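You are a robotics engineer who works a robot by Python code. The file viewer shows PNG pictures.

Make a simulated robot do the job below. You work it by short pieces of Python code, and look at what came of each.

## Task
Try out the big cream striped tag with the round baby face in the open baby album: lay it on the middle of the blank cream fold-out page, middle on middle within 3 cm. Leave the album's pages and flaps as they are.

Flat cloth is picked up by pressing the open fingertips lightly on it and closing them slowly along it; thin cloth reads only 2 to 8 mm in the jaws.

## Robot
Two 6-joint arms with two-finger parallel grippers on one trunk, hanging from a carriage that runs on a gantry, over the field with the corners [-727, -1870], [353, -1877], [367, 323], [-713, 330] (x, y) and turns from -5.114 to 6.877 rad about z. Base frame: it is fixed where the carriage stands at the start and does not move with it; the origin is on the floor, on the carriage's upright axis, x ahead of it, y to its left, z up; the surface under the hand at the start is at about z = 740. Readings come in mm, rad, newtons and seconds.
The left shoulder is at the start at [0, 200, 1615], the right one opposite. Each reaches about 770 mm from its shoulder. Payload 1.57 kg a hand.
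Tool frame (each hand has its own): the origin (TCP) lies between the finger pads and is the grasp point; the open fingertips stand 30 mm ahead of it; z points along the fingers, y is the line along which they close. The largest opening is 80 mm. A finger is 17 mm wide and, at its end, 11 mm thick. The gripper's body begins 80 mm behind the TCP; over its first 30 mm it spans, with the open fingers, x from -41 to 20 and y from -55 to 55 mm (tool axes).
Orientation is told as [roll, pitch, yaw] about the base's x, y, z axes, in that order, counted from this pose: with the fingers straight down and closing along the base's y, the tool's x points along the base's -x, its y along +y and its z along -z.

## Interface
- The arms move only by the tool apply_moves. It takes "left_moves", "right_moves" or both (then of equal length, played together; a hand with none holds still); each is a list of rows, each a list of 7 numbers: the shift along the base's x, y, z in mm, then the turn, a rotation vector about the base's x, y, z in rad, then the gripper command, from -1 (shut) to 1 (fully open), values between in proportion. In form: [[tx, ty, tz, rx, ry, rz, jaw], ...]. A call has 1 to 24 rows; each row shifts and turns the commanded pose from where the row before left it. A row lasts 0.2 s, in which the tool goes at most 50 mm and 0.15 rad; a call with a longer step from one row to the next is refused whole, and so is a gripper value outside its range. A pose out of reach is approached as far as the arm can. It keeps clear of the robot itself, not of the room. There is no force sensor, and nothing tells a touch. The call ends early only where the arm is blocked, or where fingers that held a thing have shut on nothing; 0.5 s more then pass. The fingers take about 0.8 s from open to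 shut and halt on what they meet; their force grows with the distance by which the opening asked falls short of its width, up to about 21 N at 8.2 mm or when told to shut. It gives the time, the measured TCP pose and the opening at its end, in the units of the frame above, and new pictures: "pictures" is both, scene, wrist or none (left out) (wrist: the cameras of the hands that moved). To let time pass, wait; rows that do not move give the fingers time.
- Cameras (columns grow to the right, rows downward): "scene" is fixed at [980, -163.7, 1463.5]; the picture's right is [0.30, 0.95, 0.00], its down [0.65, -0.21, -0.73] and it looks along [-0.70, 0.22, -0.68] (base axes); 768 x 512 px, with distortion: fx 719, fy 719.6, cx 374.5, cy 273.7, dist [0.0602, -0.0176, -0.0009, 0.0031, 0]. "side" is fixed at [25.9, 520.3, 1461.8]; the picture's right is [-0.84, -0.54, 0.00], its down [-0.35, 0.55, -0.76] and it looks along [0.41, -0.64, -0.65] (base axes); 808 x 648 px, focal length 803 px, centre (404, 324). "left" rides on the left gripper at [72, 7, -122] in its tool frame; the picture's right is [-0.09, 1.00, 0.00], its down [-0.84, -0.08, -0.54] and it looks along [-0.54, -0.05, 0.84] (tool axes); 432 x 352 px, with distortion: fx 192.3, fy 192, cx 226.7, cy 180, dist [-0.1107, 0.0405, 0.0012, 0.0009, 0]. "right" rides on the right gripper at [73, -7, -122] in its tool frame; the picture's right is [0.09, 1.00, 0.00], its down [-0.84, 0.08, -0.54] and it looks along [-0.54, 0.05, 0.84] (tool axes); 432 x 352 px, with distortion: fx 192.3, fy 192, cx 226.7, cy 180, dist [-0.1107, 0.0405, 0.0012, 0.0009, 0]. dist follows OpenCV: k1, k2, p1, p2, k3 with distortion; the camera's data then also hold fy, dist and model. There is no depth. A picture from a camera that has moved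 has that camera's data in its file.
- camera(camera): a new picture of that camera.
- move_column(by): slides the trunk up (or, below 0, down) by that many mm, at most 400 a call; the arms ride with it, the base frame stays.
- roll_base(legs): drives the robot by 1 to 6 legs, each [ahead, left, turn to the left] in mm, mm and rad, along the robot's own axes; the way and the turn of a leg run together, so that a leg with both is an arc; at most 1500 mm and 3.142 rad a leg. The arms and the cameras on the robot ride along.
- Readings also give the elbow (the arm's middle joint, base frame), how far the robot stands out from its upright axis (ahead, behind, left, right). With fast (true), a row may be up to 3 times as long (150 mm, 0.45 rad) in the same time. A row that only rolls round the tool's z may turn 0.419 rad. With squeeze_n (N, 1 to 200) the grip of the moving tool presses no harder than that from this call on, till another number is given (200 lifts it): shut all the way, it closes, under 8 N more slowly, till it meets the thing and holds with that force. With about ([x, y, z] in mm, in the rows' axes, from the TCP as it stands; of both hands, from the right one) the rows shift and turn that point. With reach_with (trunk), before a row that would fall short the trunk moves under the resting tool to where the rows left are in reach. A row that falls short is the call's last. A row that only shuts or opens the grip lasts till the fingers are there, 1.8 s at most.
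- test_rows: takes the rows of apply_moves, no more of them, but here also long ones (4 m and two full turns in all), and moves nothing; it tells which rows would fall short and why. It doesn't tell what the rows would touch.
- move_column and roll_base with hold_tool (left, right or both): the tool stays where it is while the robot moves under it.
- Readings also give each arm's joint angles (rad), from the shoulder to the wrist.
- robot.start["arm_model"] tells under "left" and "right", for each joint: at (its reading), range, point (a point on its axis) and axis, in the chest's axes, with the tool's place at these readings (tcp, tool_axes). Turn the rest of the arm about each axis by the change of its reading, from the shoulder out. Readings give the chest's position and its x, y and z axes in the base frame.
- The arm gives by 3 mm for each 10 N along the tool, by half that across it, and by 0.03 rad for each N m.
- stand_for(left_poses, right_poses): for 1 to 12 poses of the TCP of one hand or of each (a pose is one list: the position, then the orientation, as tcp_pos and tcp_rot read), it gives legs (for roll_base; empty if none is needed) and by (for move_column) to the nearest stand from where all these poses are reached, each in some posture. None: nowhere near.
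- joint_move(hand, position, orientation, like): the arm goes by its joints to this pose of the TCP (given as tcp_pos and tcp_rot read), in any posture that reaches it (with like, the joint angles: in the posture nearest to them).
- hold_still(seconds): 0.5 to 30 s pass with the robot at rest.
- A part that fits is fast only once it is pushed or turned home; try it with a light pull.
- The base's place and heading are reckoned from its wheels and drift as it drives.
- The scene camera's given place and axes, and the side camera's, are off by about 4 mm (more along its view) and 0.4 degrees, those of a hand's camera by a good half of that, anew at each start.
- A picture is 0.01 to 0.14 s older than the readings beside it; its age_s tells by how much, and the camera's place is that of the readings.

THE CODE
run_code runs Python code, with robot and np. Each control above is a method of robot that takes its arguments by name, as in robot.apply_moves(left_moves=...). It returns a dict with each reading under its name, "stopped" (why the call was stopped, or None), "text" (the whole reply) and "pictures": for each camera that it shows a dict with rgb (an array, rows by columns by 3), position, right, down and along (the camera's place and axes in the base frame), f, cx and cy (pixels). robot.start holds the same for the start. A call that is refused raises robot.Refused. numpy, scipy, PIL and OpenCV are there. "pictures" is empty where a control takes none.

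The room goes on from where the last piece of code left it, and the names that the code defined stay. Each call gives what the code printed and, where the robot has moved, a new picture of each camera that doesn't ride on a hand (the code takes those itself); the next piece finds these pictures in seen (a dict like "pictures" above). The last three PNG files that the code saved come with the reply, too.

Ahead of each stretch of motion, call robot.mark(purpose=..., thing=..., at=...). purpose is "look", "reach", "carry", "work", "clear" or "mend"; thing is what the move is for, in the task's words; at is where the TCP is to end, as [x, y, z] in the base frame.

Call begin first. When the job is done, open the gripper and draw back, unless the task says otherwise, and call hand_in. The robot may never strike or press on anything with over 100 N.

Request:
begin()

```text
The code runs in /workdir/runs/start0.
time: 0.0
left_tcp_pos: [372.2, 142.3, 1000.1]
left_tcp_rot: [-0.002, 0.001, 0.003]
left_gripper_width: 79.9
left_joint angles: [-0.152, 0.614, 0.0, 0.346, 0.002, -0.96, 0.154]
left_elbow: [198.9, 167.7, 1386.8]
right_tcp_pos: [343.1, -199.5, 974.8]
right_tcp_rot: [0.001, -0.001, 0.0]
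right_gripper_width: 79.9
right_joint angles: [0.0, 0.482, 0.0, 0.478, 0.0, -0.96, 0.0]
right_elbow: [173.9, -201.3, 1360.5]
trunk travel left (down, up): [-614.0, 22.0]
robot x, y, heading: [0.2, -1.5, 0.005]
stands out: [414.0, 94.0, 272.0, 263.0]
chest position: [1.1, 0.7, 1614.1]
chest axes: [[1.0, 0.0, 0.0], [0.0, 1.0, 0.0], [0.0, 0.0, 1.0]]
at 0 s; pictures: scene, side
```

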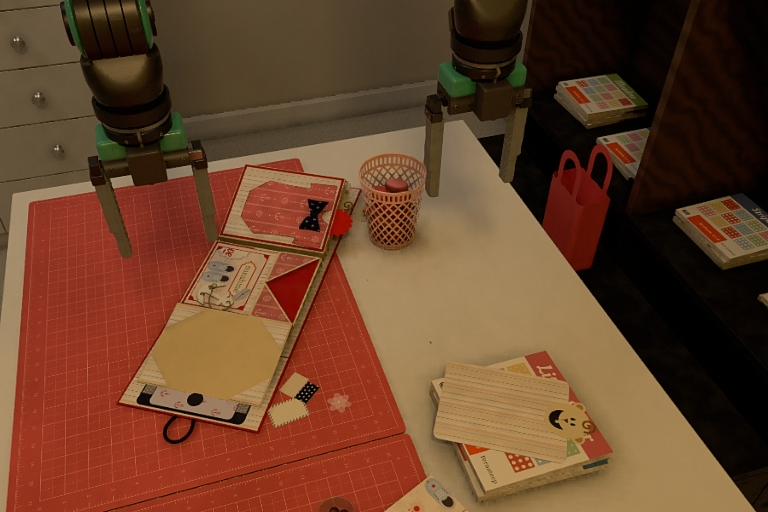

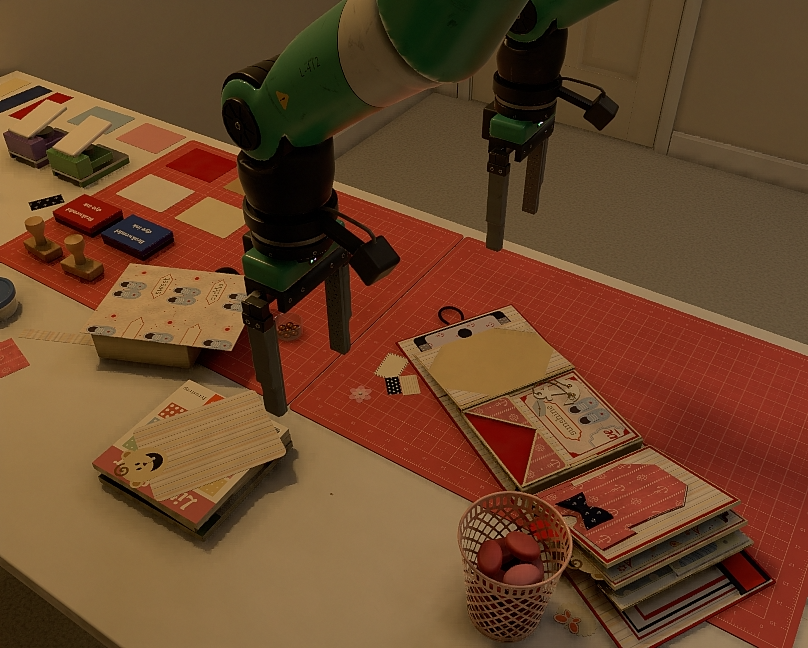

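```python
from PIL import Image
import cv2
print(robot.start.keys())
P=robot.start['pictures']
for k,v in P.items():
    print(k,{a:b for a,b in v.items() if a!='rgb'})
def crop(p,box,s,name):
    im=Image.fromarray(np.asarray(p['rgb']).astype(np.uint8)).crop(box)
    im=im.resize((im.width*s,im.height*s),Image.BICUBIC)
    a=np.asarray(im).astype(float); a=np.clip(255*(a/255)**0.8*1.15,0,255)
    Image.fromarray(a.astype(np.uint8)).save(name)
crop(P['scene'],(410,330,640,512),5,'a.png')
crop(P['side'],(80,360,310,550),5,'b.png')
crop(P['scene'],(100,270,340,460),5,'c.png')
print(robot.start['arm_model'])
```

```text
dict_keys(['stopped', 'text', 'time', 'left_tcp_pos', 'left_tcp_rot', 'left_gripper_width', 'left_joint angles', 'left_elbow', 'right_tcp_pos', 'right_tcp_rot', 'right_gripper_width', 'right_joint angles', 'right_elbow', 'trunk travel left (down, up)', 'robot x, y, heading', 'stands out', 'chest position', 'chest axes', 'pictures', 'arm_model'])
scene {'position': array([ 980. , -163.7, 1463.5]), 'right': array([0.3034, 0.9529, 0.    ]), 'down': array([ 0.6509, -0.2072, -0.7303]), 'along': array([-0.6959,  0.2216, -0.6831]), 'f': 719.0, 'cx': 374.5, 'cy': 273.7, 'fy': 719.6, 'dist': array([ 0.0602, -0.0176, -0.0009,  0.0031,  0.    ]), 'model': 'radial', 'age_s': 0.044}
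right {'position': array([ 270.4, -206.2, 1095.4]), 'right': array([-9.320e-02,  9.957e-01, -9.000e-04]), 'down': array([0.8368, 0.0788, 0.5418]), 'along': array([ 0.5396,  0.0498, -0.8405]), 'f': 192.3, 'cx': 226.7, 'cy': 180.0, 'fy': 192.0, 'dist': array([-0.1107,  0.0405,  0.0012,  0.0009,  0.    ]), 'model': 'radial', 'age_s': 0.041}
left {'position': array([ 299.5,  150.2, 1120.8]), 'right': array([ 0.0917,  0.9958, -0.0038]), 'down': array([ 0.8369, -0.0749,  0.5422]), 'along': array([ 0.5396, -0.0529, -0.8403]), 'f': 192.3, 'cx': 226.7, 'cy': 180.0, 'fy': 192.0, 'dist': array([-0.1107,  0.0405,  0.0012,  0.0009,  0.    ]), 'model': 'radial', 'age_s': 0.028}
side {'position': array([  25.9,  520.3, 1461.8]), 'right': array([-0.8435, -0.5372,  0.    ]), 'down': array([-0.3477,  0.5459, -0.7623]), 'along': array([ 0.4095, -0.643 , -0.6472]), 'f': 802.9, 'cx': 404.0, 'cy': 324.0, 'age_s': 0.035}
{'left': {'at': [-0.15237, 0.61523, 0.0, 0.3447, 0.00175, -0.95993, 0.15272], 'range': [[-1.8675, 1.8675], [-1.15192, 2.16421], [0.0, 0.0], [0.03491, 2.56563], [-2.86234, 2.86234], [-0.95993, 2.00713], [-3.00197, 3.00197]], 'point': [[0.0, 199.6, 95.2], [0.0, 199.6, 0.0], [51.8, 191.6, -74.2], [199.7, 168.9, -228.1], [241.7, 162.4, -298.6], [371.1, 142.6, -390.3], [371.1, 142.5, -460.3]], 'axis': [[0.0, 0.0, 1.0], [-0.1519, -0.9884, 0.0], [0.0, 0.0, 0.0], [-0.1519, -0.9884, 0.0], [-0.8096, 0.1244, 0.5736], [-0.1509, -0.9886, 0.0014], [0.0003, 0.0014, 1.0]], 'slides': [False, False, False, False, False, False, False], 'tcp': [371.1, 142.2, -615.3], 'tool_axes': [[-1.0, -0.0013, 0.0003], [-0.0014, 1.0, -0.0014], [-0.0003, -0.0014, -1.0]]}, 'right': {'at': [0.0007, 0.48171, 0.0, 0.47822, 0.0, -0.95993, -0.00052], 'range': [[-1.8675, 1.8675], [-1.15192, 2.16421], [0.0, 0.0], [0.03491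, 2.56563], [-2.86234, 2.86234], [-0.95993, 2.00713], [-3.00197, 3.00197]], 'point': [[0.0, -199.6, 95.2], [0.0, -199.6, 0.0], [42.1, -199.6, -80.5], [170.0, -199.7, -252.9], [212.4, -199.7, -323.4], [343.4, -199.8, -415.1], [343.4, -199.8, -485.1]], 'axis': [[0.0, 0.0, -1.0], [-0.0007, -1.0, 0.0], [0.0, 0.0, 0.0], [-0.0007, -1.0, 0.0], [0.8192, -0.0005, -0.5735], [-0.0006, -1.0, 0.0], [0.0, 0.0, -1.0]], 'slides': [False, False, False, False, False, False, False], 'tcp': [343.4, -199.8, -640.1], 'tool_axes': [[-1.0, 0.0, 0.0], [0.0, 1.0, 0.0], [0.0, 0.0, -1.0]]}}
at 0 s; pictures: a.png, b.png, c.png
```

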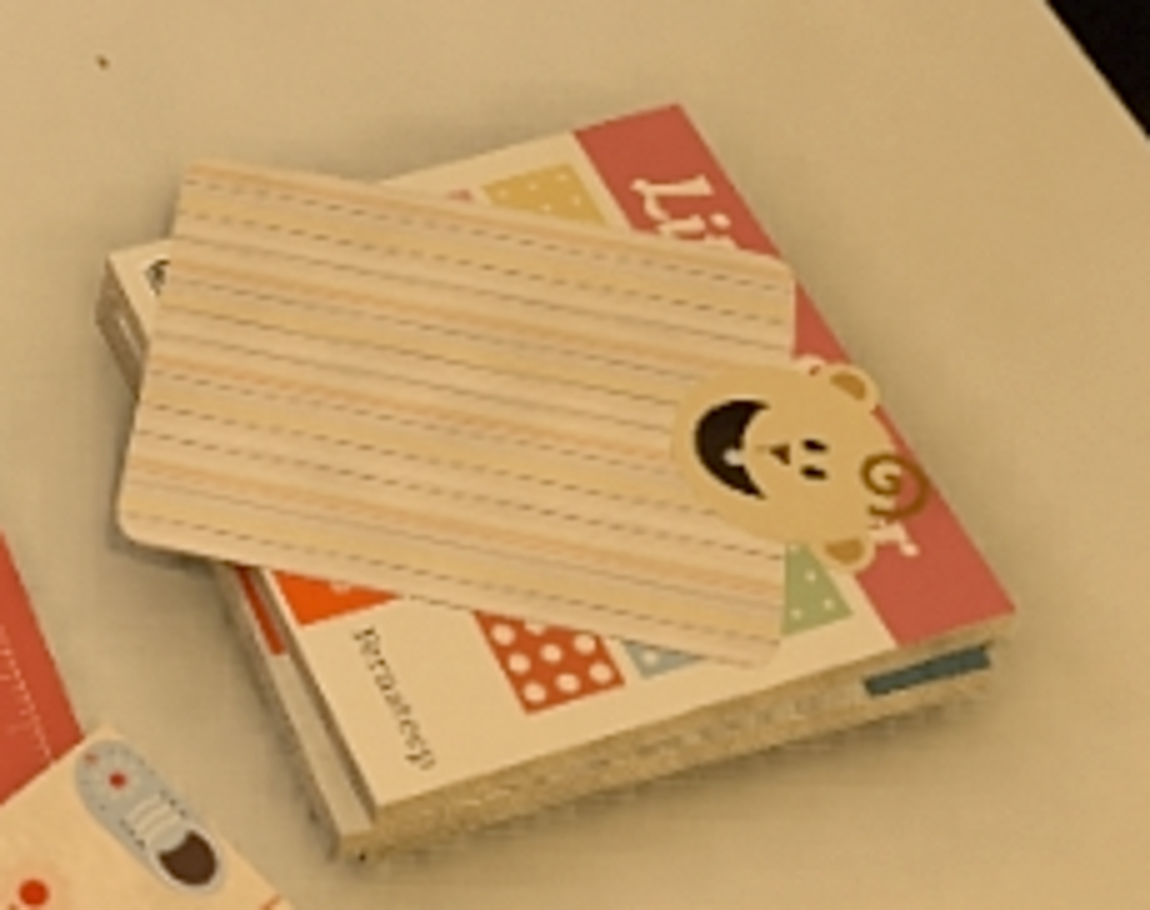

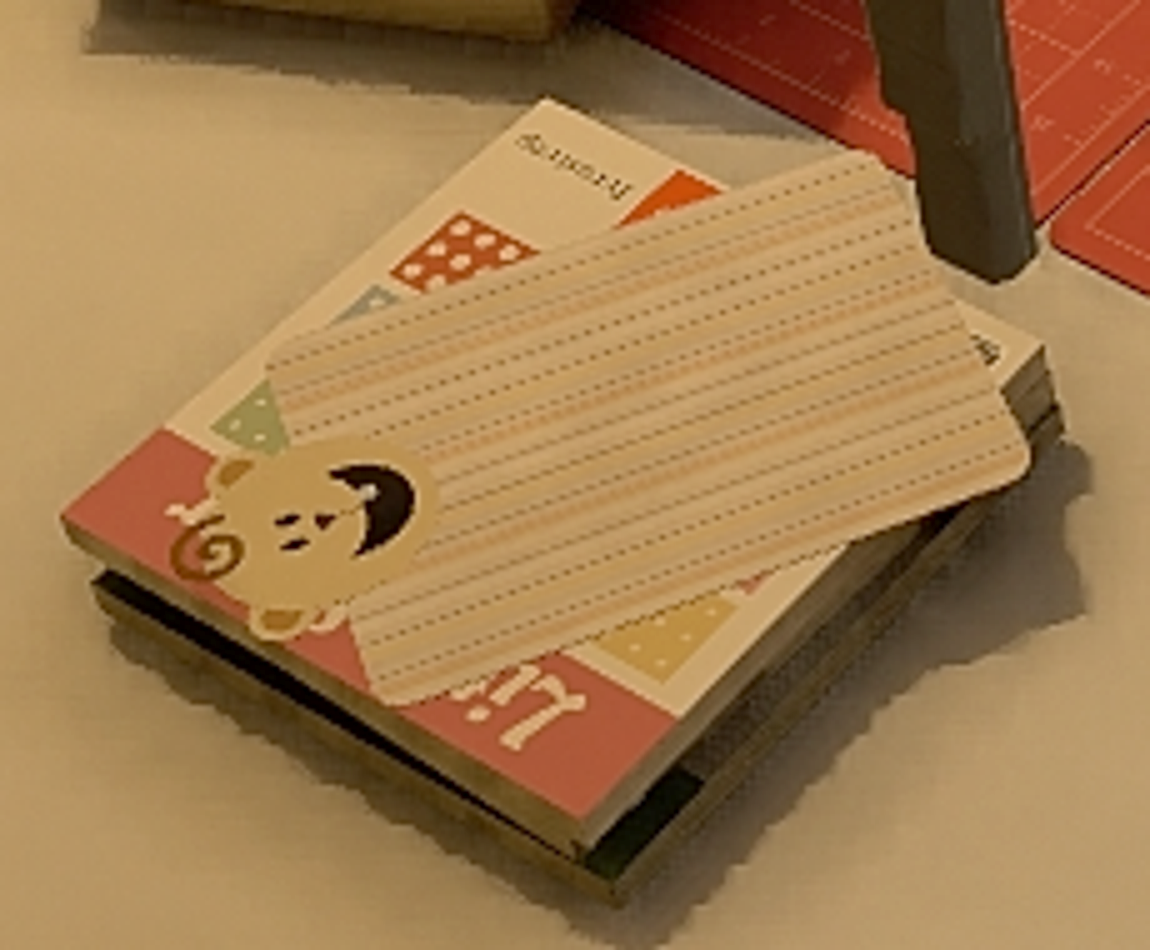

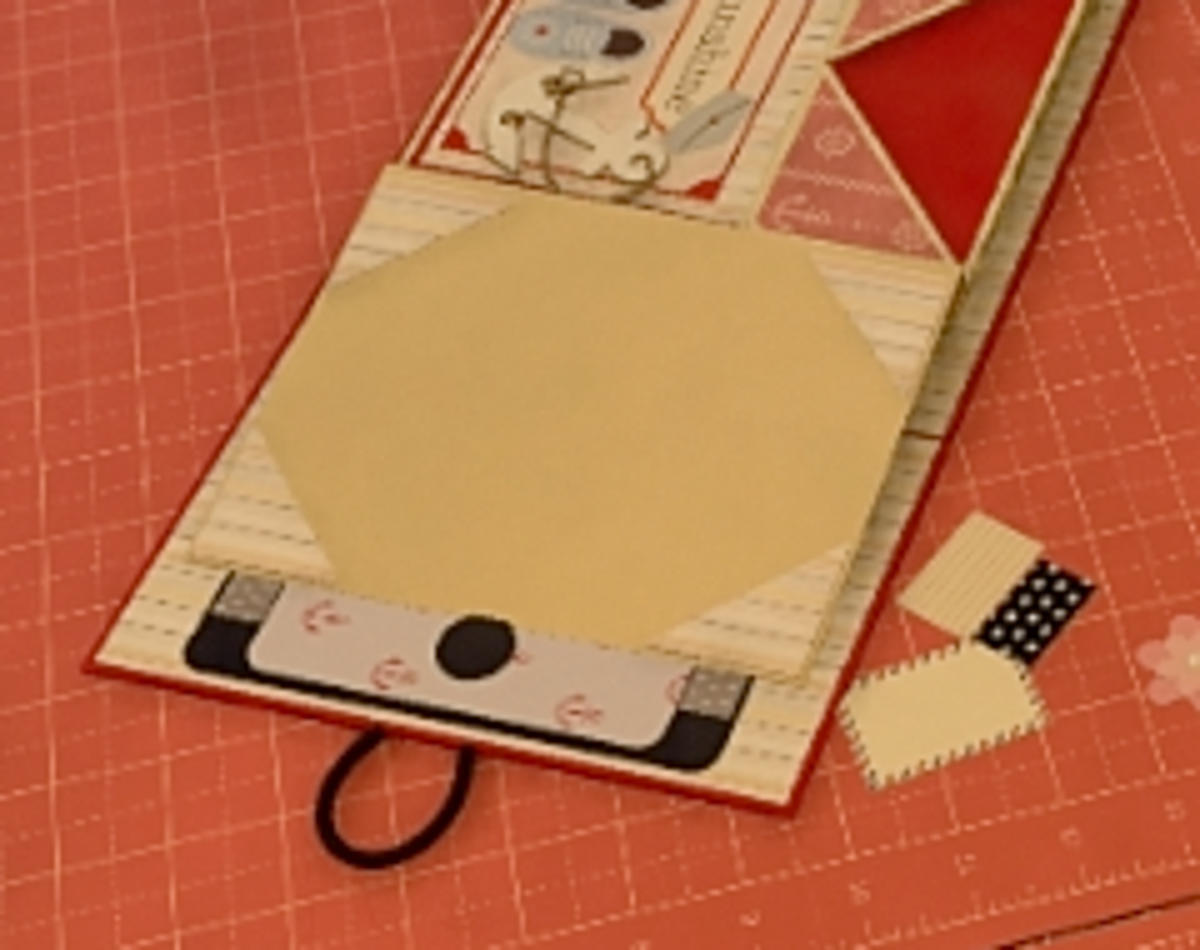

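```python
crop(P['left'],(0,0,432,352),3,'a.png')
crop(P['right'],(0,0,432,352),3,'b.png')
crop(P['side'],(380,290,620,470),5,'c.png')
```

```text
at 0 s; pictures: a.png, b.png, c.png
```

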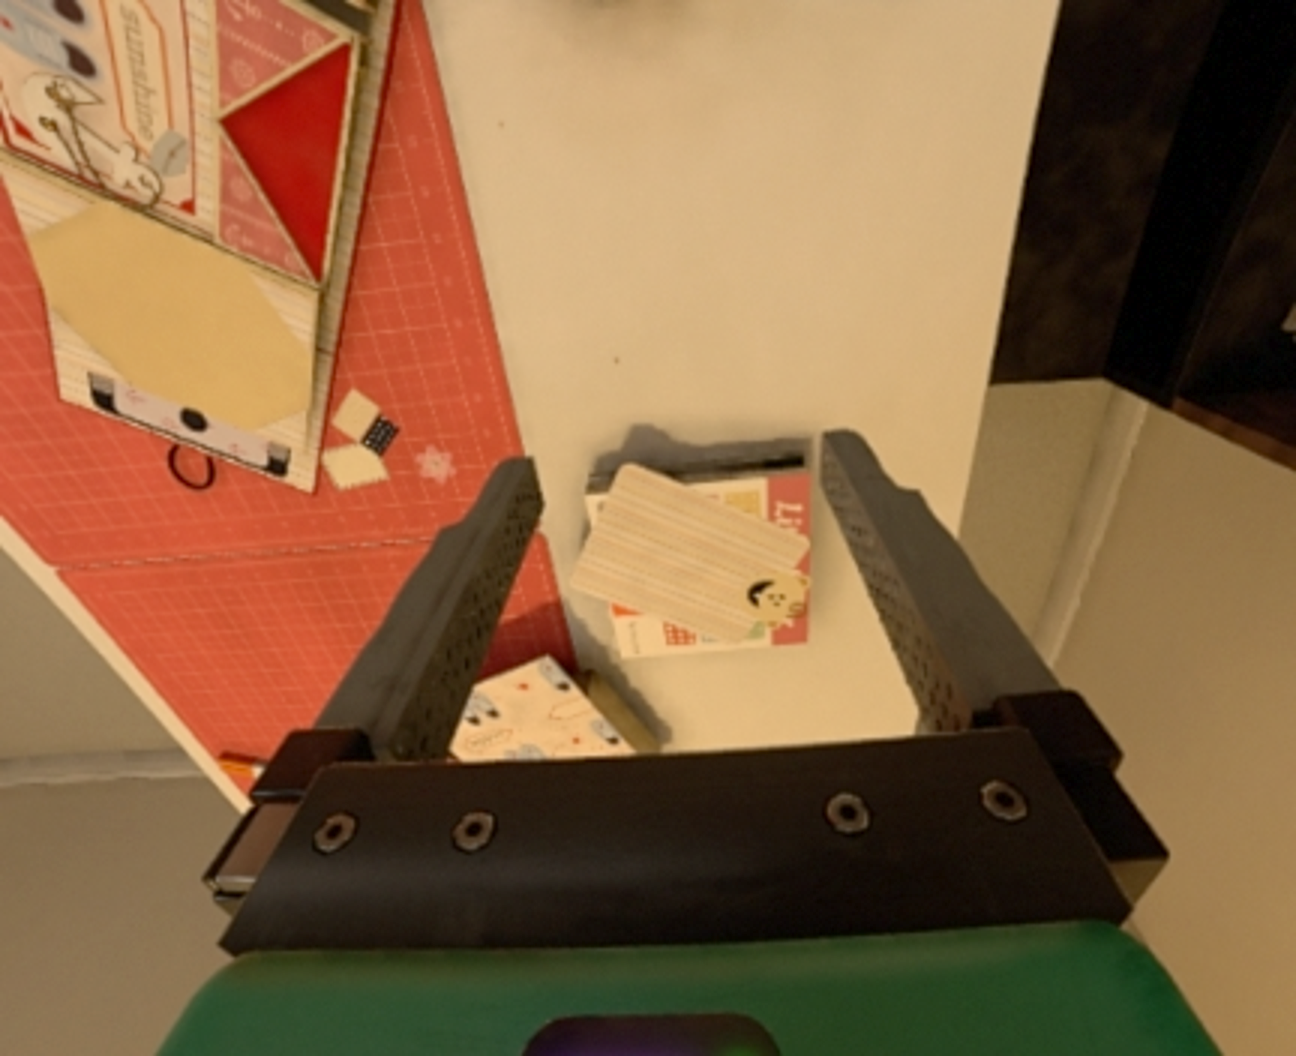

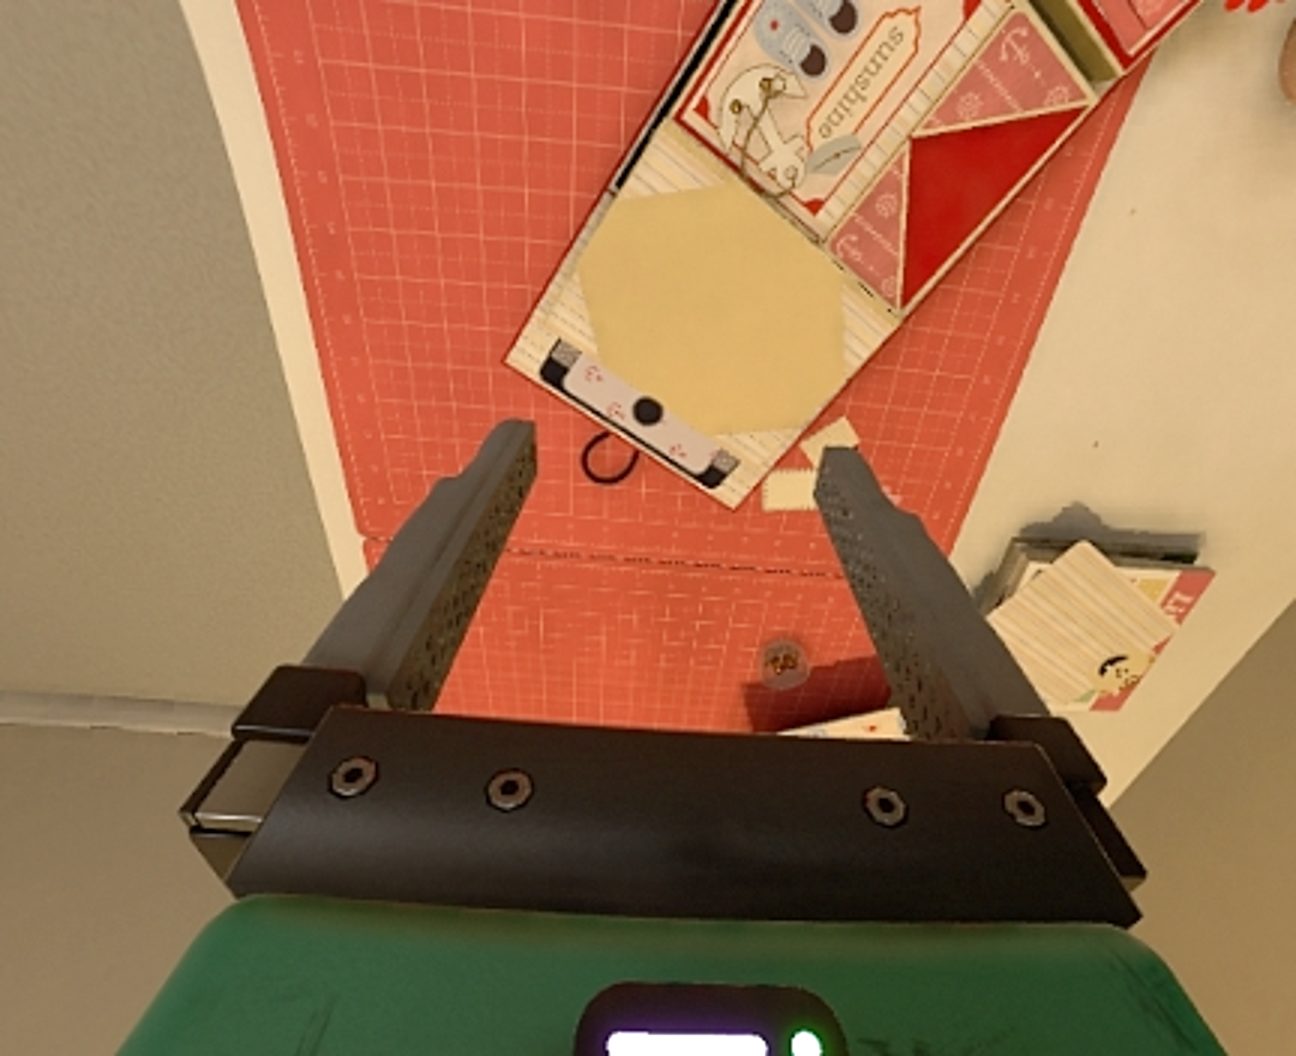

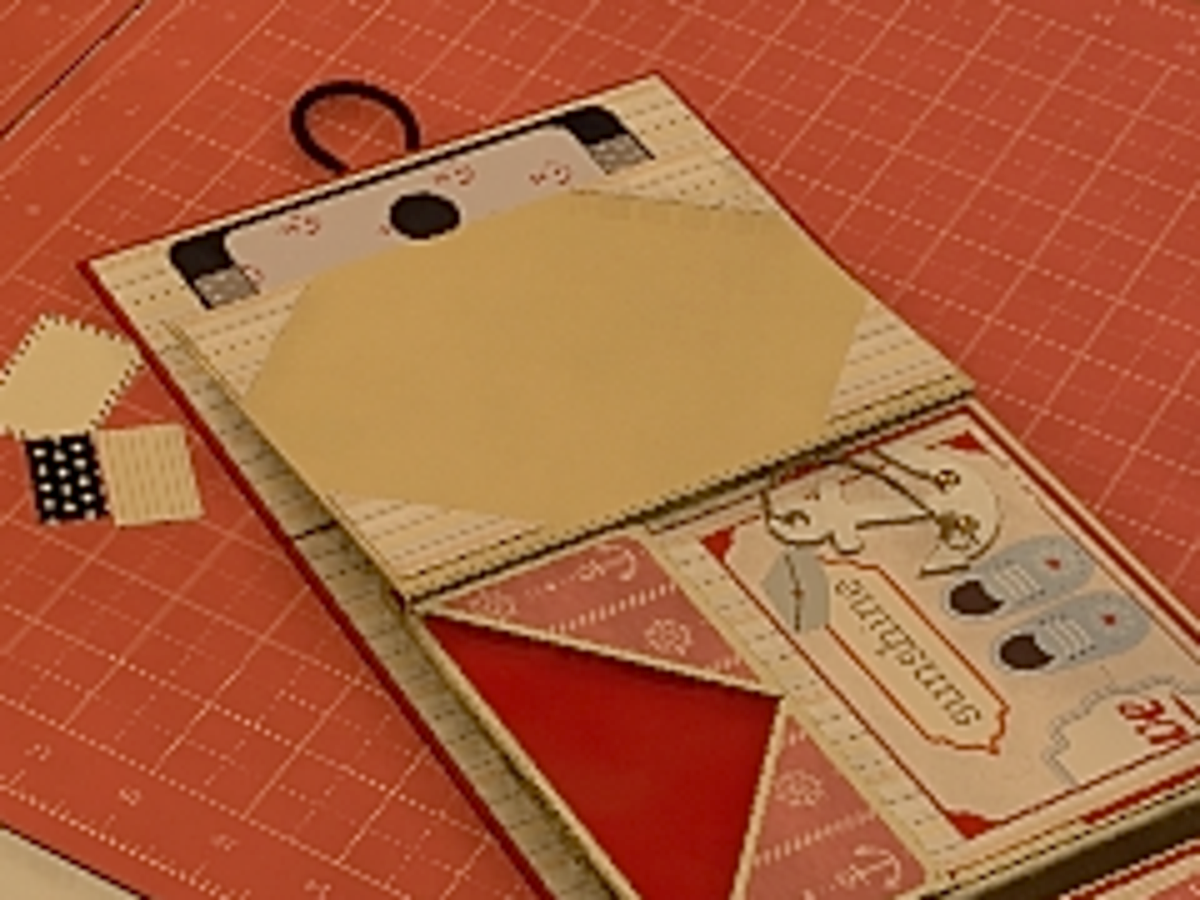

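```python
from scipy.spatial.transform import Rotation as Rot
from scipy.optimize import least_squares
np.set_printoptions(precision=3,suppress=True,linewidth=150)
def KD(p):
    K=np.array([[p['f'],0,p['cx']],[0,p.get('fy',p['f']),p['cy']],[0,0,1.]])
    D=np.array(p.get('dist',np.zeros(5)),float); return K,D
def RM(p):
    R=np.array([p['right'],p['down'],p['along']],float).T
    u,s,vt=np.linalg.svd(R); return u@vt
def ray(p,uv):
    K,D=KD(p); n=cv2.undistortPointsIter(np.array([[uv]],float),K,D,None,None,(3,100,1e-9))[0,0]
    d=RM(p)@np.array([n[0],n[1],1.]); return np.array(p['position'],float),d/np.linalg.norm(d)
def proj(p,X):
    K,D=KD(p); Xc=(np.atleast_2d(X)-p['position'])@RM(p)
    return cv2.projectPoints(Xc.astype(float),np.zeros(3),np.zeros(3),K,D)[0][:,0]
def onz(p,uv,z):
    o,d=ray(p,uv); return o+d*(z-o[2])/d[2]
def tri(obs):
    A=np.zeros((3,3));b=np.zeros(3)
    for p,uv in obs:
        o,d=ray(p,uv);M=np.eye(3)-np.outer(d,d);A+=M;b+=M@o
    X=np.linalg.solve(A,b)
    return X,[np.round(proj(p,X)[0]-uv,1) for p,uv in obs]
def U(o,s): return lambda u,v:np.array([o[0]+(u+.5)/s-.5,o[1]+(v+.5)/s-.5])
sa=U((410,330),5);sb=U((80,360),5);sc=U((100,270),5);sd=U((380,290),5);h=U((0,0),3)
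F={
'tagA':dict(scene=sa(187,158),side=sb(1040,472),left=h(625,459),right=h(1085,537)),
'tagB':dict(scene=sa(112,537),side=sb(872,145),left=h(568,585)),
'tagC':dict(scene=sa(775,671),side=sb(258,347)),
'tagD':dict(scene=sa(799,263),side=sb(381,714),left=h(812,543)),
'nose':dict(scene=sa(781,455),side=sb(324,521)),
'bk1':dict(scene=sa(108,254),side=sb(1043,342),left=h(585,494)),
'bk2':dict(scene=sa(379,806),side=sb(546,97),left=h(622,657)),
'bk3':dict(scene=sa(1016,608),side=sb(60,516),left=h(808,642)),
'bk4':dict(scene=sa(679,102),side=sb(584,820),left=h(811,476),right=h(1216,572)),
'bk5':dict(scene=sa(572,131),side=sb(679,717),left=h(767,477)),
'bk6':dict(scene=sa(898,646),side=sb(163,428),left=h(772,644)),
'speck':dict(scene=sa(102,62),side=np.array([332.5,493.5]),left=h(616,359),right=h(1096,444)),
'pg1':dict(scene=sc(386,165),side=sd(975,388)),
'pg2':dict(scene=sc(961,266),side=sd(405,598),left=h(319,289),right=h(899,318)),
'pg3':dict(scene=sc(803,680),side=sd(166,322)),
'pg4':dict(scene=sc(190,555),side=sd(718,150)),
'dot':dict(scene=sc(476,647),side=sd(424,215),left=h(193,418),right=h(647,410)),
'cov1':dict(scene=sc(82,669),side=sd(657,72),right=h(501,360)),
'cov2':dict(scene=sc(795,815),side=sd(78,263),left=h(314,494),right=h(736,512)),
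'redtip':dict(scene=sc(832,64),side=sd(779,699),left=h(222,120),right=h(912,139)),
'o1':dict(scene=sc(258,418),side=sd(780,213),right=h(578,268)),
'o2':dict(scene=sc(851,545),side=sd(244,404)),
'o3':dict(scene=sc(325,291),side=sd(868,298),right=h(618,200)),
'scrap1':dict(scene=sc(978,511),side=sd(201,517),left=h(353,389),right=h(843,417)),
}
X={}
for k,v in F.items():
    X[k],e=tri([(P[c],uv) for c,uv in v.items()]); print(k,X[k],e)
```

```text
tagA [452.818  96.121 770.789] [array([-2.1, -0. ]), array([-2.3,  1.7]), array([-0.7, -1.6]), array([0.4, 1.7])]
tagB [552.127  38.556 774.059] [array([-1.6, -0.8]), array([-3.1,  0.2]), array([-0.5, -0.6])]
tagC [626.87  163.301 773.445] [array([-2. , -0.4]), array([-1.9,  0.4])]
tagD [529.45  222.193 774.386] [array([-2.4, -0.2]), array([-3.9, -1. ]), array([ 0.1, -1. ])]
nose [576.545 191.912 773.135] [array([-2.4, -0.5]), array([-2.5,  0.6])]
bk1 [476.741  66.229 774.04 ] [array([-1.8, -0.7]), array([-3. ,  0.2]), array([-0.3, -0.6])]
bk2 [630.739  68.221 773.46 ] [array([-1.9, -0.9]), array([-3. ,  0.2]), array([-0.4, -0.4])]
bk3 [627.923 221.641 773.2  ] [array([-1.9, -0.6]), array([-3. , -0.3]), array([-0.2, -0.5])]
bk4 [474.278 219.016 770.714] [array([-3. ,  1.1]), array([-3.1,  1.4]), array([-0.7, -2.4]), array([1.3, 2.4])]
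bk5 [475.102 189.904 773.954] [array([-2.1, -0.6]), array([-3.6,  0.2]), array([-0.2, -0.6])]
bk6 [628.358 192.183 772.733] [array([-2.2, -0.8]), array([-3.1,  0.3]), array([-0.3, -0.3])]
speck [393.876  96.    741.524] [array([-3.2,  0.8]), array([-2.9,  1.5]), array([-0.6, -1.6]), array([1.2, 1.4])]
pg1 [ 240.456 -212.502  766.14 ] [array([-1.4, -0.9]), array([-1.4,  1.1])]
pg2 [325.866 -74.533 763.613] [array([-2.9,  1.4]), array([-0.8,  1.4]), array([-1.2, -1.6]), array([2. , 1.8])]
pg3 [ 433.495 -137.276  751.967] [array([-1.8, -0.9]), array([-1.6,  0.9])]
pg4 [ 344.166 -277.329  749.469] [array([-3.4, -2.2]), array([-2.8,  2.2])]
dot [ 398.728 -213.32   749.699] [array([-3.3,  0.2]), array([-1.5,  0.8]), array([-0.8, -1.1]), array([1.4, 1. ])]
cov1 [ 373.355 -304.537  748.214] [array([-3.1, -0.7]), array([-0.8,  0.8]), array([1.2, 0.2])]
cov2 [ 468.418 -148.097  747.809] [array([-3.2, -0.3]), array([-1.8,  0.9]), array([-0.2, -1.1]), array([0.7, 1.1])]
redtip [238.488 -92.173 763.587] [array([-3.1,  1. ]), array([-2.5,  1.3]), array([-2. , -2.4]), array([2.1, 0.9])]
o1 [ 314.715 -256.384  758.446] [array([-3.2, -0.5]), array([-1.7,  0.6]), array([ 1.4, -0.4])]
o2 [ 398.67  -118.378  755.179] [array([-1.9, -1. ]), array([-1.9,  1.1])]
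o3 [ 279.297 -235.379  761.64 ] [array([-3.,  0.]), array([-1.2,  0.3]), array([ 1.8, -0.4])]
scrap1 [392.647 -87.222 745.411] [array([-3.4,  1.2]), array([-2.2,  0.5]), array([-0.8, -1.6]), array([1.7, 1. ])]
at 0 s; pictures: none, as the robot has not moved
```

```python
cams=['scene','side','left','right']
def adj(p,d):
    q=dict(p); R=Rot.from_rotvec(d[3:]).as_matrix()@RM(p)
    q['position']=np.array(p['position'])+d[:3]; q['right'],q['down'],q['along']=R.T; return q
keys=[k for k in F if k!='pg4']
def res(v):
    r=[];Q={}
    for i,c in enumerate(cams):
        d=v[6*i:6*i+6];Q[c]=adj(P[c],d); s=1 if i<2 else .6
        r+=list(d[:3]/(4*s))+list(d[3:]/(0.007*s))
    for j,k in enumerate(keys):
        x=v[24+3*j:27+3*j]
        for c,uv in F[k].items(): r+=list((proj(Q[c],x)[0]-uv)/0.45)
    return np.array(r)
v0=np.r_[np.zeros(24),np.concatenate([X[k] for k in keys])]
s=least_squares(res,v0,x_scale=np.r_[np.tile([1,1,1,.002,.002,.002],4),np.ones(3*len(keys))],loss='soft_l1')
print(s.cost,s.x[:24].reshape(4,6))
DC={c:s.x[6*i:6*i+6] for i,c in enumerate(cams)}
Q={c:adj(P[c],DC[c]) for c in cams}
for k,v in F.items():
    X[k],e=tri([(Q[c],uv) for c,uv in v.items()]); print(k,X[k],np.abs(e).max())
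# orthophotos
def ortho(p,z,x0,x1,y0,y1,s,name=None,grid=50):
    xs=np.arange(x0,x1,1/s);ys=np.arange(y0,y1,1/s)
    G=np.stack(np.meshgrid(xs,ys,indexing='ij'),-1).reshape(-1,2)
    W=np.c_[G,np.full(len(G),z)]
    Xc=(W-p['position'])@RM(p);K,D=KD(p)
    x=Xc[:,0]/Xc[:,2];y=Xc[:,1]/Xc[:,2];r2=x*x+y*y;k=1+D[0]*r2+D[1]*r2*r2
    u=K[0,0]*(x*k+2*D[2]*x*y+D[3]*(r2+2*x*x))+K[0,2];v=K[1,1]*(y*k+D[2]*(r2+2*y*y)+2*D[3]*x*y)+K[1,2]
    im=cv2.remap(np.asarray(p['rgb']).astype(np.uint8),u.reshape(len(xs),-1).astype(np.float32),v.reshape(len(xs),-1).astype(np.float32),cv2.INTER_CUBIC)
    im=np.clip(255*(im/255.)**0.8*1.15,0,255).astype(np.uint8).copy()
    if grid:
        for gx in range(int(np.ceil(x0/grid))*grid,x1,grid):
            r=int((gx-x0)*s);cv2.line(im,(0,r),(im.shape[1],r),(0,120,255),1);cv2.putText(im,str(gx),(2,r-2),0,.4,(0,255,255),1)
        for gy in range(int(np.ceil(y0/grid))*grid,y1,grid):
            c=int((gy-y0)*s);cv2.line(im,(c,0),(c,im.shape[0]),(0,120,255),1);cv2.putText(im,str(gy),(c+2,12),0,.4,(0,255,255),1)
    if name: Image.fromarray(im).save(name)
    return im
ortho(Q['side'],742,-100,1000,-800,400,1,'a.png',100)
crop(P['scene'],(40,0,260,270),4,'b.png')
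crop(P['side'],(200,40,420,430),3,'c.png')
```

```text
23.390360087541406 [[ 0.047 -0.331  2.037 -0.002 -0.004  0.005]
 [ 2.631  2.708 -0.832  0.     0.002  0.   ]
 [-1.839 -1.591 -1.495  0.001  0.003  0.003]
 [ 0.677  0.661  0.982  0.003 -0.001 -0.004]]
tagA [453.483  96.078 768.95 ] 0.9
tagB [552.9    37.665 769.313] 0.3
tagC [627.866 163.72  769.885] 0.5
tagD [529.423 222.43  769.954] 0.8
nose [577.407 192.194 769.609] 0.1
bk1 [477.159  65.173 769.258] 0.3
bk2 [631.634  67.898 768.771] 0.2
bk3 [628.167 222.268 768.824] 0.1
bk4 [474.754 219.255 769.128] 0.8
bk5 [475.035 189.711 769.377] 0.3
bk6 [628.732 192.641 768.282] 0.5
speck [394.409  95.907 739.708] 0.5
pg1 [ 242.328 -216.407  761.146] 0.2
pg2 [326.554 -75.111 761.235] 1.3
pg3 [ 435.643 -139.598  747.542] 0.2
pg4 [ 346.499 -281.02   744.658] 1.6
dot [ 400.009 -214.792  746.104] 0.4
cov1 [ 375.774 -306.845  743.659] 0.2
cov2 [ 469.806 -149.009  744.696] 0.7
redtip [238.983 -92.883 761.278] 0.4
o1 [ 316.655 -258.241  754.094] 0.5
o2 [ 400.708 -120.785  750.714] 0.0
o3 [ 280.952 -237.045  757.403] 0.2
scrap1 [393.568 -87.835 742.71 ] 0.6
at 0 s; pictures: a.png, b.png, c.png
```

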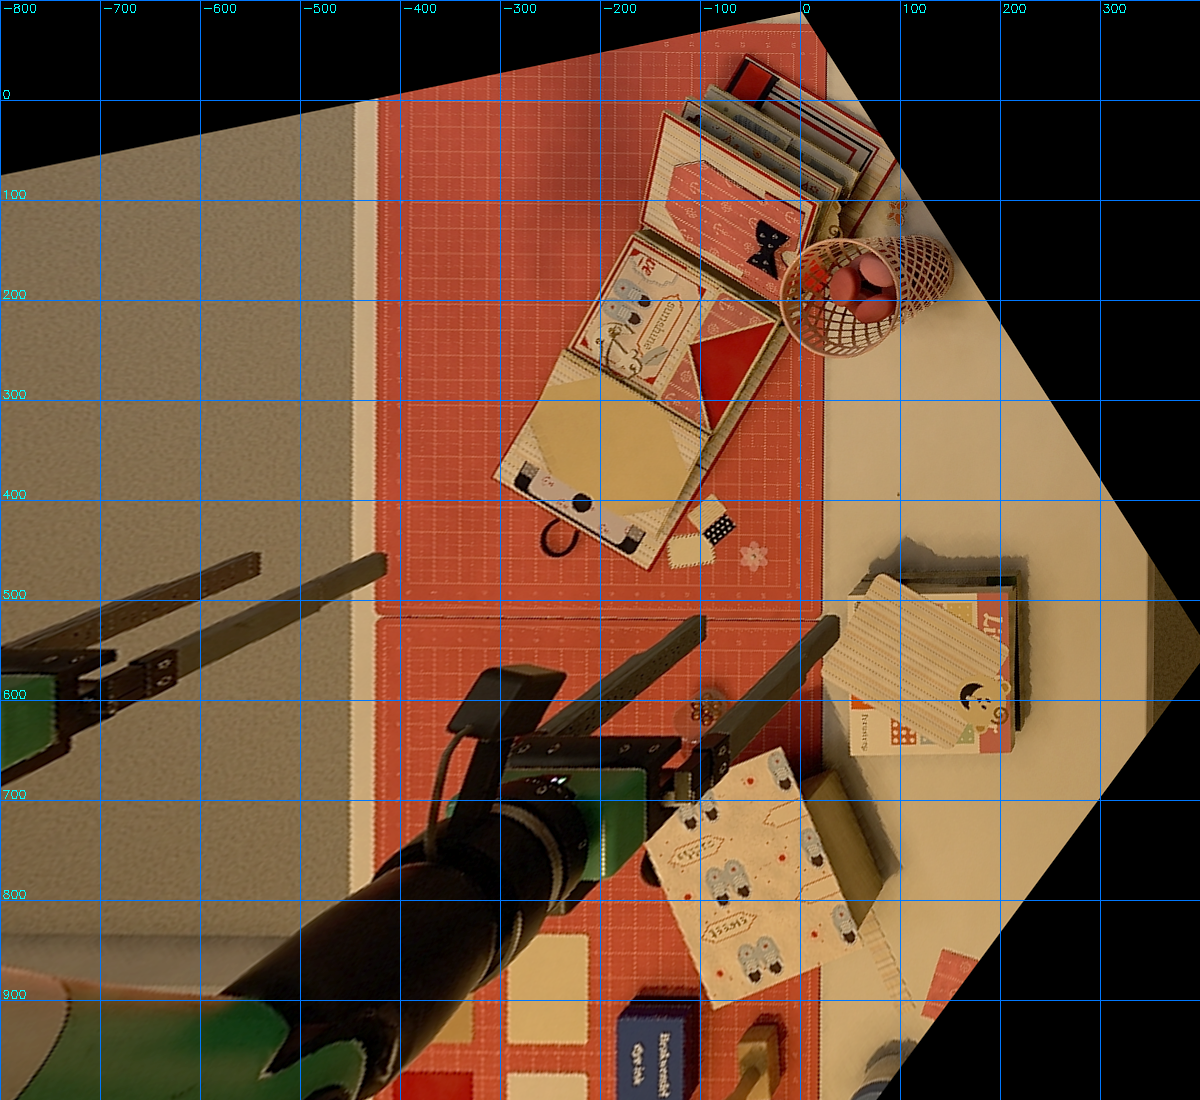

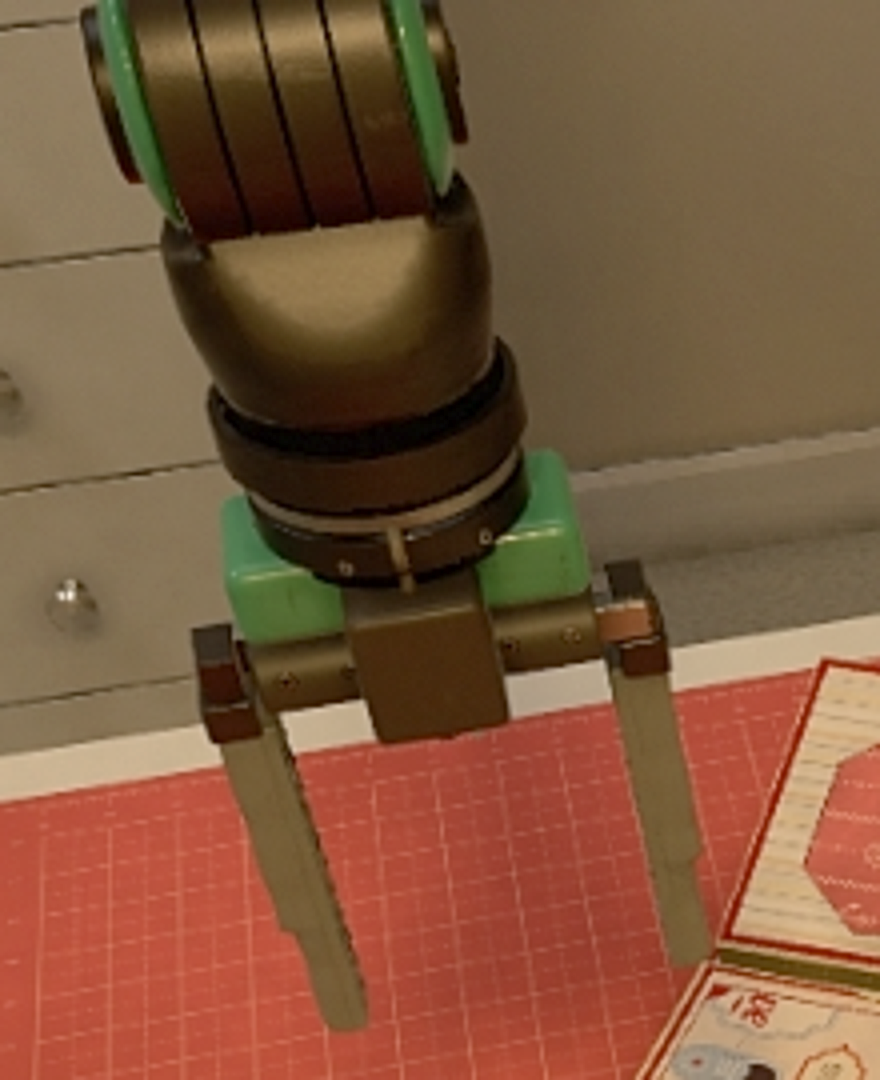

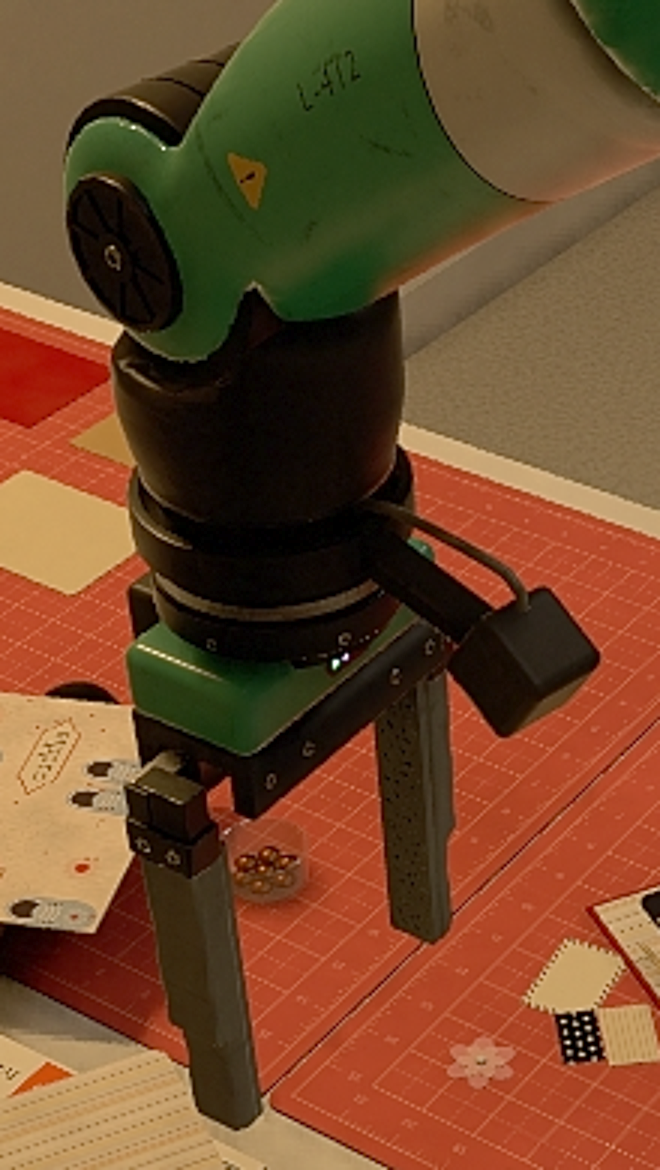

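```python
AM=robot.start['arm_model']['left']
def fk(q,full=False):
    R=np.eye(3);t=np.zeros(3);pts=[]
    for i in range(7):
        a=np.array(AM['axis'][i]);p=np.array(AM['point'][i]);pts.append(R@p+t)
        if np.linalg.norm(a)<.1: continue
        Ri=Rot.from_rotvec(a/np.linalg.norm(a)*(q[i]-AM['at'][i])).as_matrix()
        t=t+R@(p-Ri@p);R=R@Ri
    T=R@np.array(AM['tcp'])+t;A=R@np.array(AM['tool_axes']).T
    return (T,A,pts) if full else (T,A)
idx=[0,1,3,4,5,6];rng=np.array(AM['range'])
def ik(T,A,q0):
    def f(v):
        q=np.zeros(7);q[idx]=v;t,a=fk(q);return np.r_[t-T,200*Rot.from_matrix(a@A.T).as_rotvec()]
    s=least_squares(f,np.clip(np.array(q0)[idx],rng[idx,0]+1e-3,rng[idx,1]-1e-3),bounds=(rng[idx,0],rng[idx,1]))
    q=np.zeros(7);q[idx]=s.x;return q,np.sqrt(2*s.cost)
R0=np.diag([-1.,1,-1])
def Rtool(head,tilt): return Rot.from_euler('xyz',[90-tilt,0,head-90],degrees=True).as_matrix()@R0
def rpy(A): return Rot.from_matrix(A@R0.T).as_euler('xyz')
def Rof(r): return Rot.from_euler('xyz',r).as_matrix()@R0
poses=[((535,-50,880),Rtool(80,13)),((542,0,783),Rtool(80,13)),((547,31,777),Rtool(80,13)),((450,-120,860),Rtool(80,8)),((345,-277,800),Rtool(80,10)),((345,-277,780),Rtool(80,20)),((347,-268,780),Rtool(80,45)),((335,-340,900),Rtool(80,45))]
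print(robot.stand_for(left_poses=[list(map(float,p))+list(rpy(A)) for p,A in poses])['text'])
for ch in [(232,-497,1262),(225,-500,1250)]:
    q=[0.3,.8,0,.5,-1.3,1.2,0]
    print(ch)
    for p,A in poses:
        c=[ik(np.array(p)-ch,A,q)] if p!=poses[0][0] else [ik(np.array(p)-ch,A,[.3,.8,0,.5,a,1.2,b]) for a in(-1.3,1.3) for b in(-1,1)]
        q,e=min(c,key=lambda x:x[1]);pts=fk(q,True)[2];print(p,q,round(e,2),pts[3]+ch,pts[5]+ch)
        if p==poses[0][0]: qpre=q
    qh,e=ik(np.array([371,142,1000-ch[2]]),R0,AM['at']);print('hold',qh,e)
    for u in np.linspace(0,1,7):
        t,a,pts=fk(qh+(qpre-qh)*u,True);print('   ',t+ch,a[:,2],pts[5]+ch)
for uv in [(215,565),(340,838),(283,655),(235,568)]:
    print(uv,[onz(Q['scene'],sa(*uv),z) for z in (740,749.7,759.4)])
a=ortho(Q['scene'],770,430,660,10,250,3);b=ortho(Q['side'],770,430,660,10,250,3)
Image.fromarray(np.hstack([a,b])).save('a.png')
```

```text
legs: None
by: None
(232, -497, 1262)
(535, -50, 880) [ 0.125 -0.012  0.     1.633  1.841  1.29   3.002] 5.28 [ 261.496 -293.698  958.737] [ 496.117 -264.267  937.092]
(542, 0, 783) [0.364 0.061 0.    1.339 1.933 0.969 3.002] 44.01 [ 280.376 -279.003  961.711] [ 491.607 -198.73   888.777]
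(547, 31, 777) [0.458 0.118 0.    1.249 1.926 0.865 3.002] 45.01 [ 293.701 -267.01   965.147] [ 494.18  -168.337  884.814]
(450, -120, 860) [-0.172 -0.264  0.     1.861  1.818  1.585  3.002] 37.05 [ 185.808 -289.377  960.912] [ 418.179 -329.871  933.605]
(345, -277, 800) [-0.701 -0.311  0.     1.898  2.051  2.007  3.002] 133.9 [ 185.341 -258.02   963.463] [ 365.284 -410.07   933.763]
(345, -277, 780) [-0.627 -0.321  0.     1.967  2.222  2.007  3.002] 125.48 [ 180.302 -259.983  964.041] [ 372.157 -399.02   948.522]
(347, -268, 780) [-0.366 -0.429  0.     2.207  2.559  1.915  3.002] 78.75 [ 142.668 -263.141  972.693] [ 363.833 -348.115  988.311]
(335, -340, 900) [-0.553 -0.493  0.     2.566  2.549  2.007  3.002] 125.64 [ 134.947 -237.492  979.433] [ 323.944 -354.32  1063.158]
hold [-0.154  1.179  0.     0.035  0.    -0.96   0.153] 244.08503994012486
    [ 783.119 -382.937  845.784] [ 0.248 -0.039 -0.968] [ 727.284 -374.175 1063.57 ]
    [ 856.355 -402.43   854.98 ] [ 0.627 -0.235 -0.742] [ 715.13  -349.443 1021.932]
    [ 894.505 -364.735  900.646] [ 0.908 -0.176 -0.381] [ 690.209 -325.313  986.286]
    [ 876.962 -277.101  946.752] [ 0.992  0.117 -0.053] [ 653.824 -303.472  958.548]
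    [ 799.726 -170.056  962.576] [0.853 0.512 0.099] [ 607.799 -285.358  940.336]
    [677.154 -83.551 936.863] [0.546 0.838 0.018] [ 554.381 -272.062  932.904]
    [534.688 -49.439 882.442] [ 0.171  0.955 -0.243] [ 496.117 -264.267  937.092]
(225, -500, 1250)
(535, -50, 880) [0.127 0.013 0.    1.628 1.828 1.295 3.001] 0.0 [ 261.946 -295.706  947.568] [ 496.909 -265.879  930.699]
(542, 0, 783) [0.356 0.081 0.    1.341 1.923 0.986 3.002] 39.3 [ 279.127 -280.313  950.803] [ 492.439 -201.212  882.815]
(547, 31, 777) [0.448 0.138 0.    1.251 1.918 0.884 3.002] 40.56 [ 292.204 -268.087  954.548] [ 495.122 -170.592  879.048]
(450, -120, 860) [-0.165 -0.249  0.     1.866  1.798  1.579  3.002] 29.96 [ 183.229 -293.469  948.24 ] [ 416.399 -332.296  925.746]
(345, -277, 800) [-0.703 -0.309  0.     1.912  2.014  2.007  3.002] 125.59 [ 178.968 -261.398  951.316] [ 358.959 -414.078  925.371]
(345, -277, 780) [-0.631 -0.319  0.     1.984  2.189  2.007  3.002] 117.49 [ 173.866 -263.071  951.933] [ 365.349 -403.038  940.792]
(347, -268, 780) [-0.41  -0.392  0.     2.222  2.512  1.989  3.002] 71.78 [ 147.169 -266.542  957.343] [ 363.326 -360.737  985.312]
(335, -340, 900) [-0.579 -0.476  0.     2.566  2.5    2.007  3.002] 124.19 [ 133.535 -240.586  965.555] [ 318.213 -361.525 1053.001]
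hold [-0.154  1.198  0.     0.035  0.    -0.96   0.153] 251.58681566327937
    [ 783.804 -387.129  844.414] [ 0.266 -0.041 -0.963] [ 723.907 -377.738 1061.092]
    [ 857.245 -405.819  855.38 ] [ 0.642 -0.235 -0.73 ] [ 712.726 -352.818 1019.485]
    [ 894.794 -367.497  902.084] [ 0.916 -0.174 -0.363] [ 688.748 -328.423  983.59 ]
    [ 876.509 -279.484  948.376] [ 0.992  0.118 -0.031] [ 653.214 -306.249  955.318]
    [ 798.957 -172.113  963.569] [0.849 0.514 0.121] [ 607.885 -287.754  936.294]
    [676.705 -85.046 936.485] [0.541 0.84  0.039] [ 554.951 -274.058  927.796]
    [535. -50. 880.] [ 0.169  0.96  -0.225] [ 496.909 -265.879  930.699]
(215, 565) [array([549.155,  66.173, 740.   ]), array([554.916,  63.095, 749.7  ]), array([560.676,  60.017, 759.4  ])]
(340, 838) [array([621.954,  66.117, 740.   ]), array([626.741,  63.04 , 749.7  ]), array([631.529,  59.963, 759.4  ])]
(283, 655) [array([576.02 ,  72.022, 740.   ]), array([581.422,  68.866, 749.7  ]), array([586.823,  65.71 , 759.4  ])]
(235, 568) [array([551.29 ,  70.336, 740.   ]), array([557.022,  67.203, 749.7  ]), array([562.754,  64.069, 759.4  ])]
at 0 s; pictures: scene, side, a.png
```

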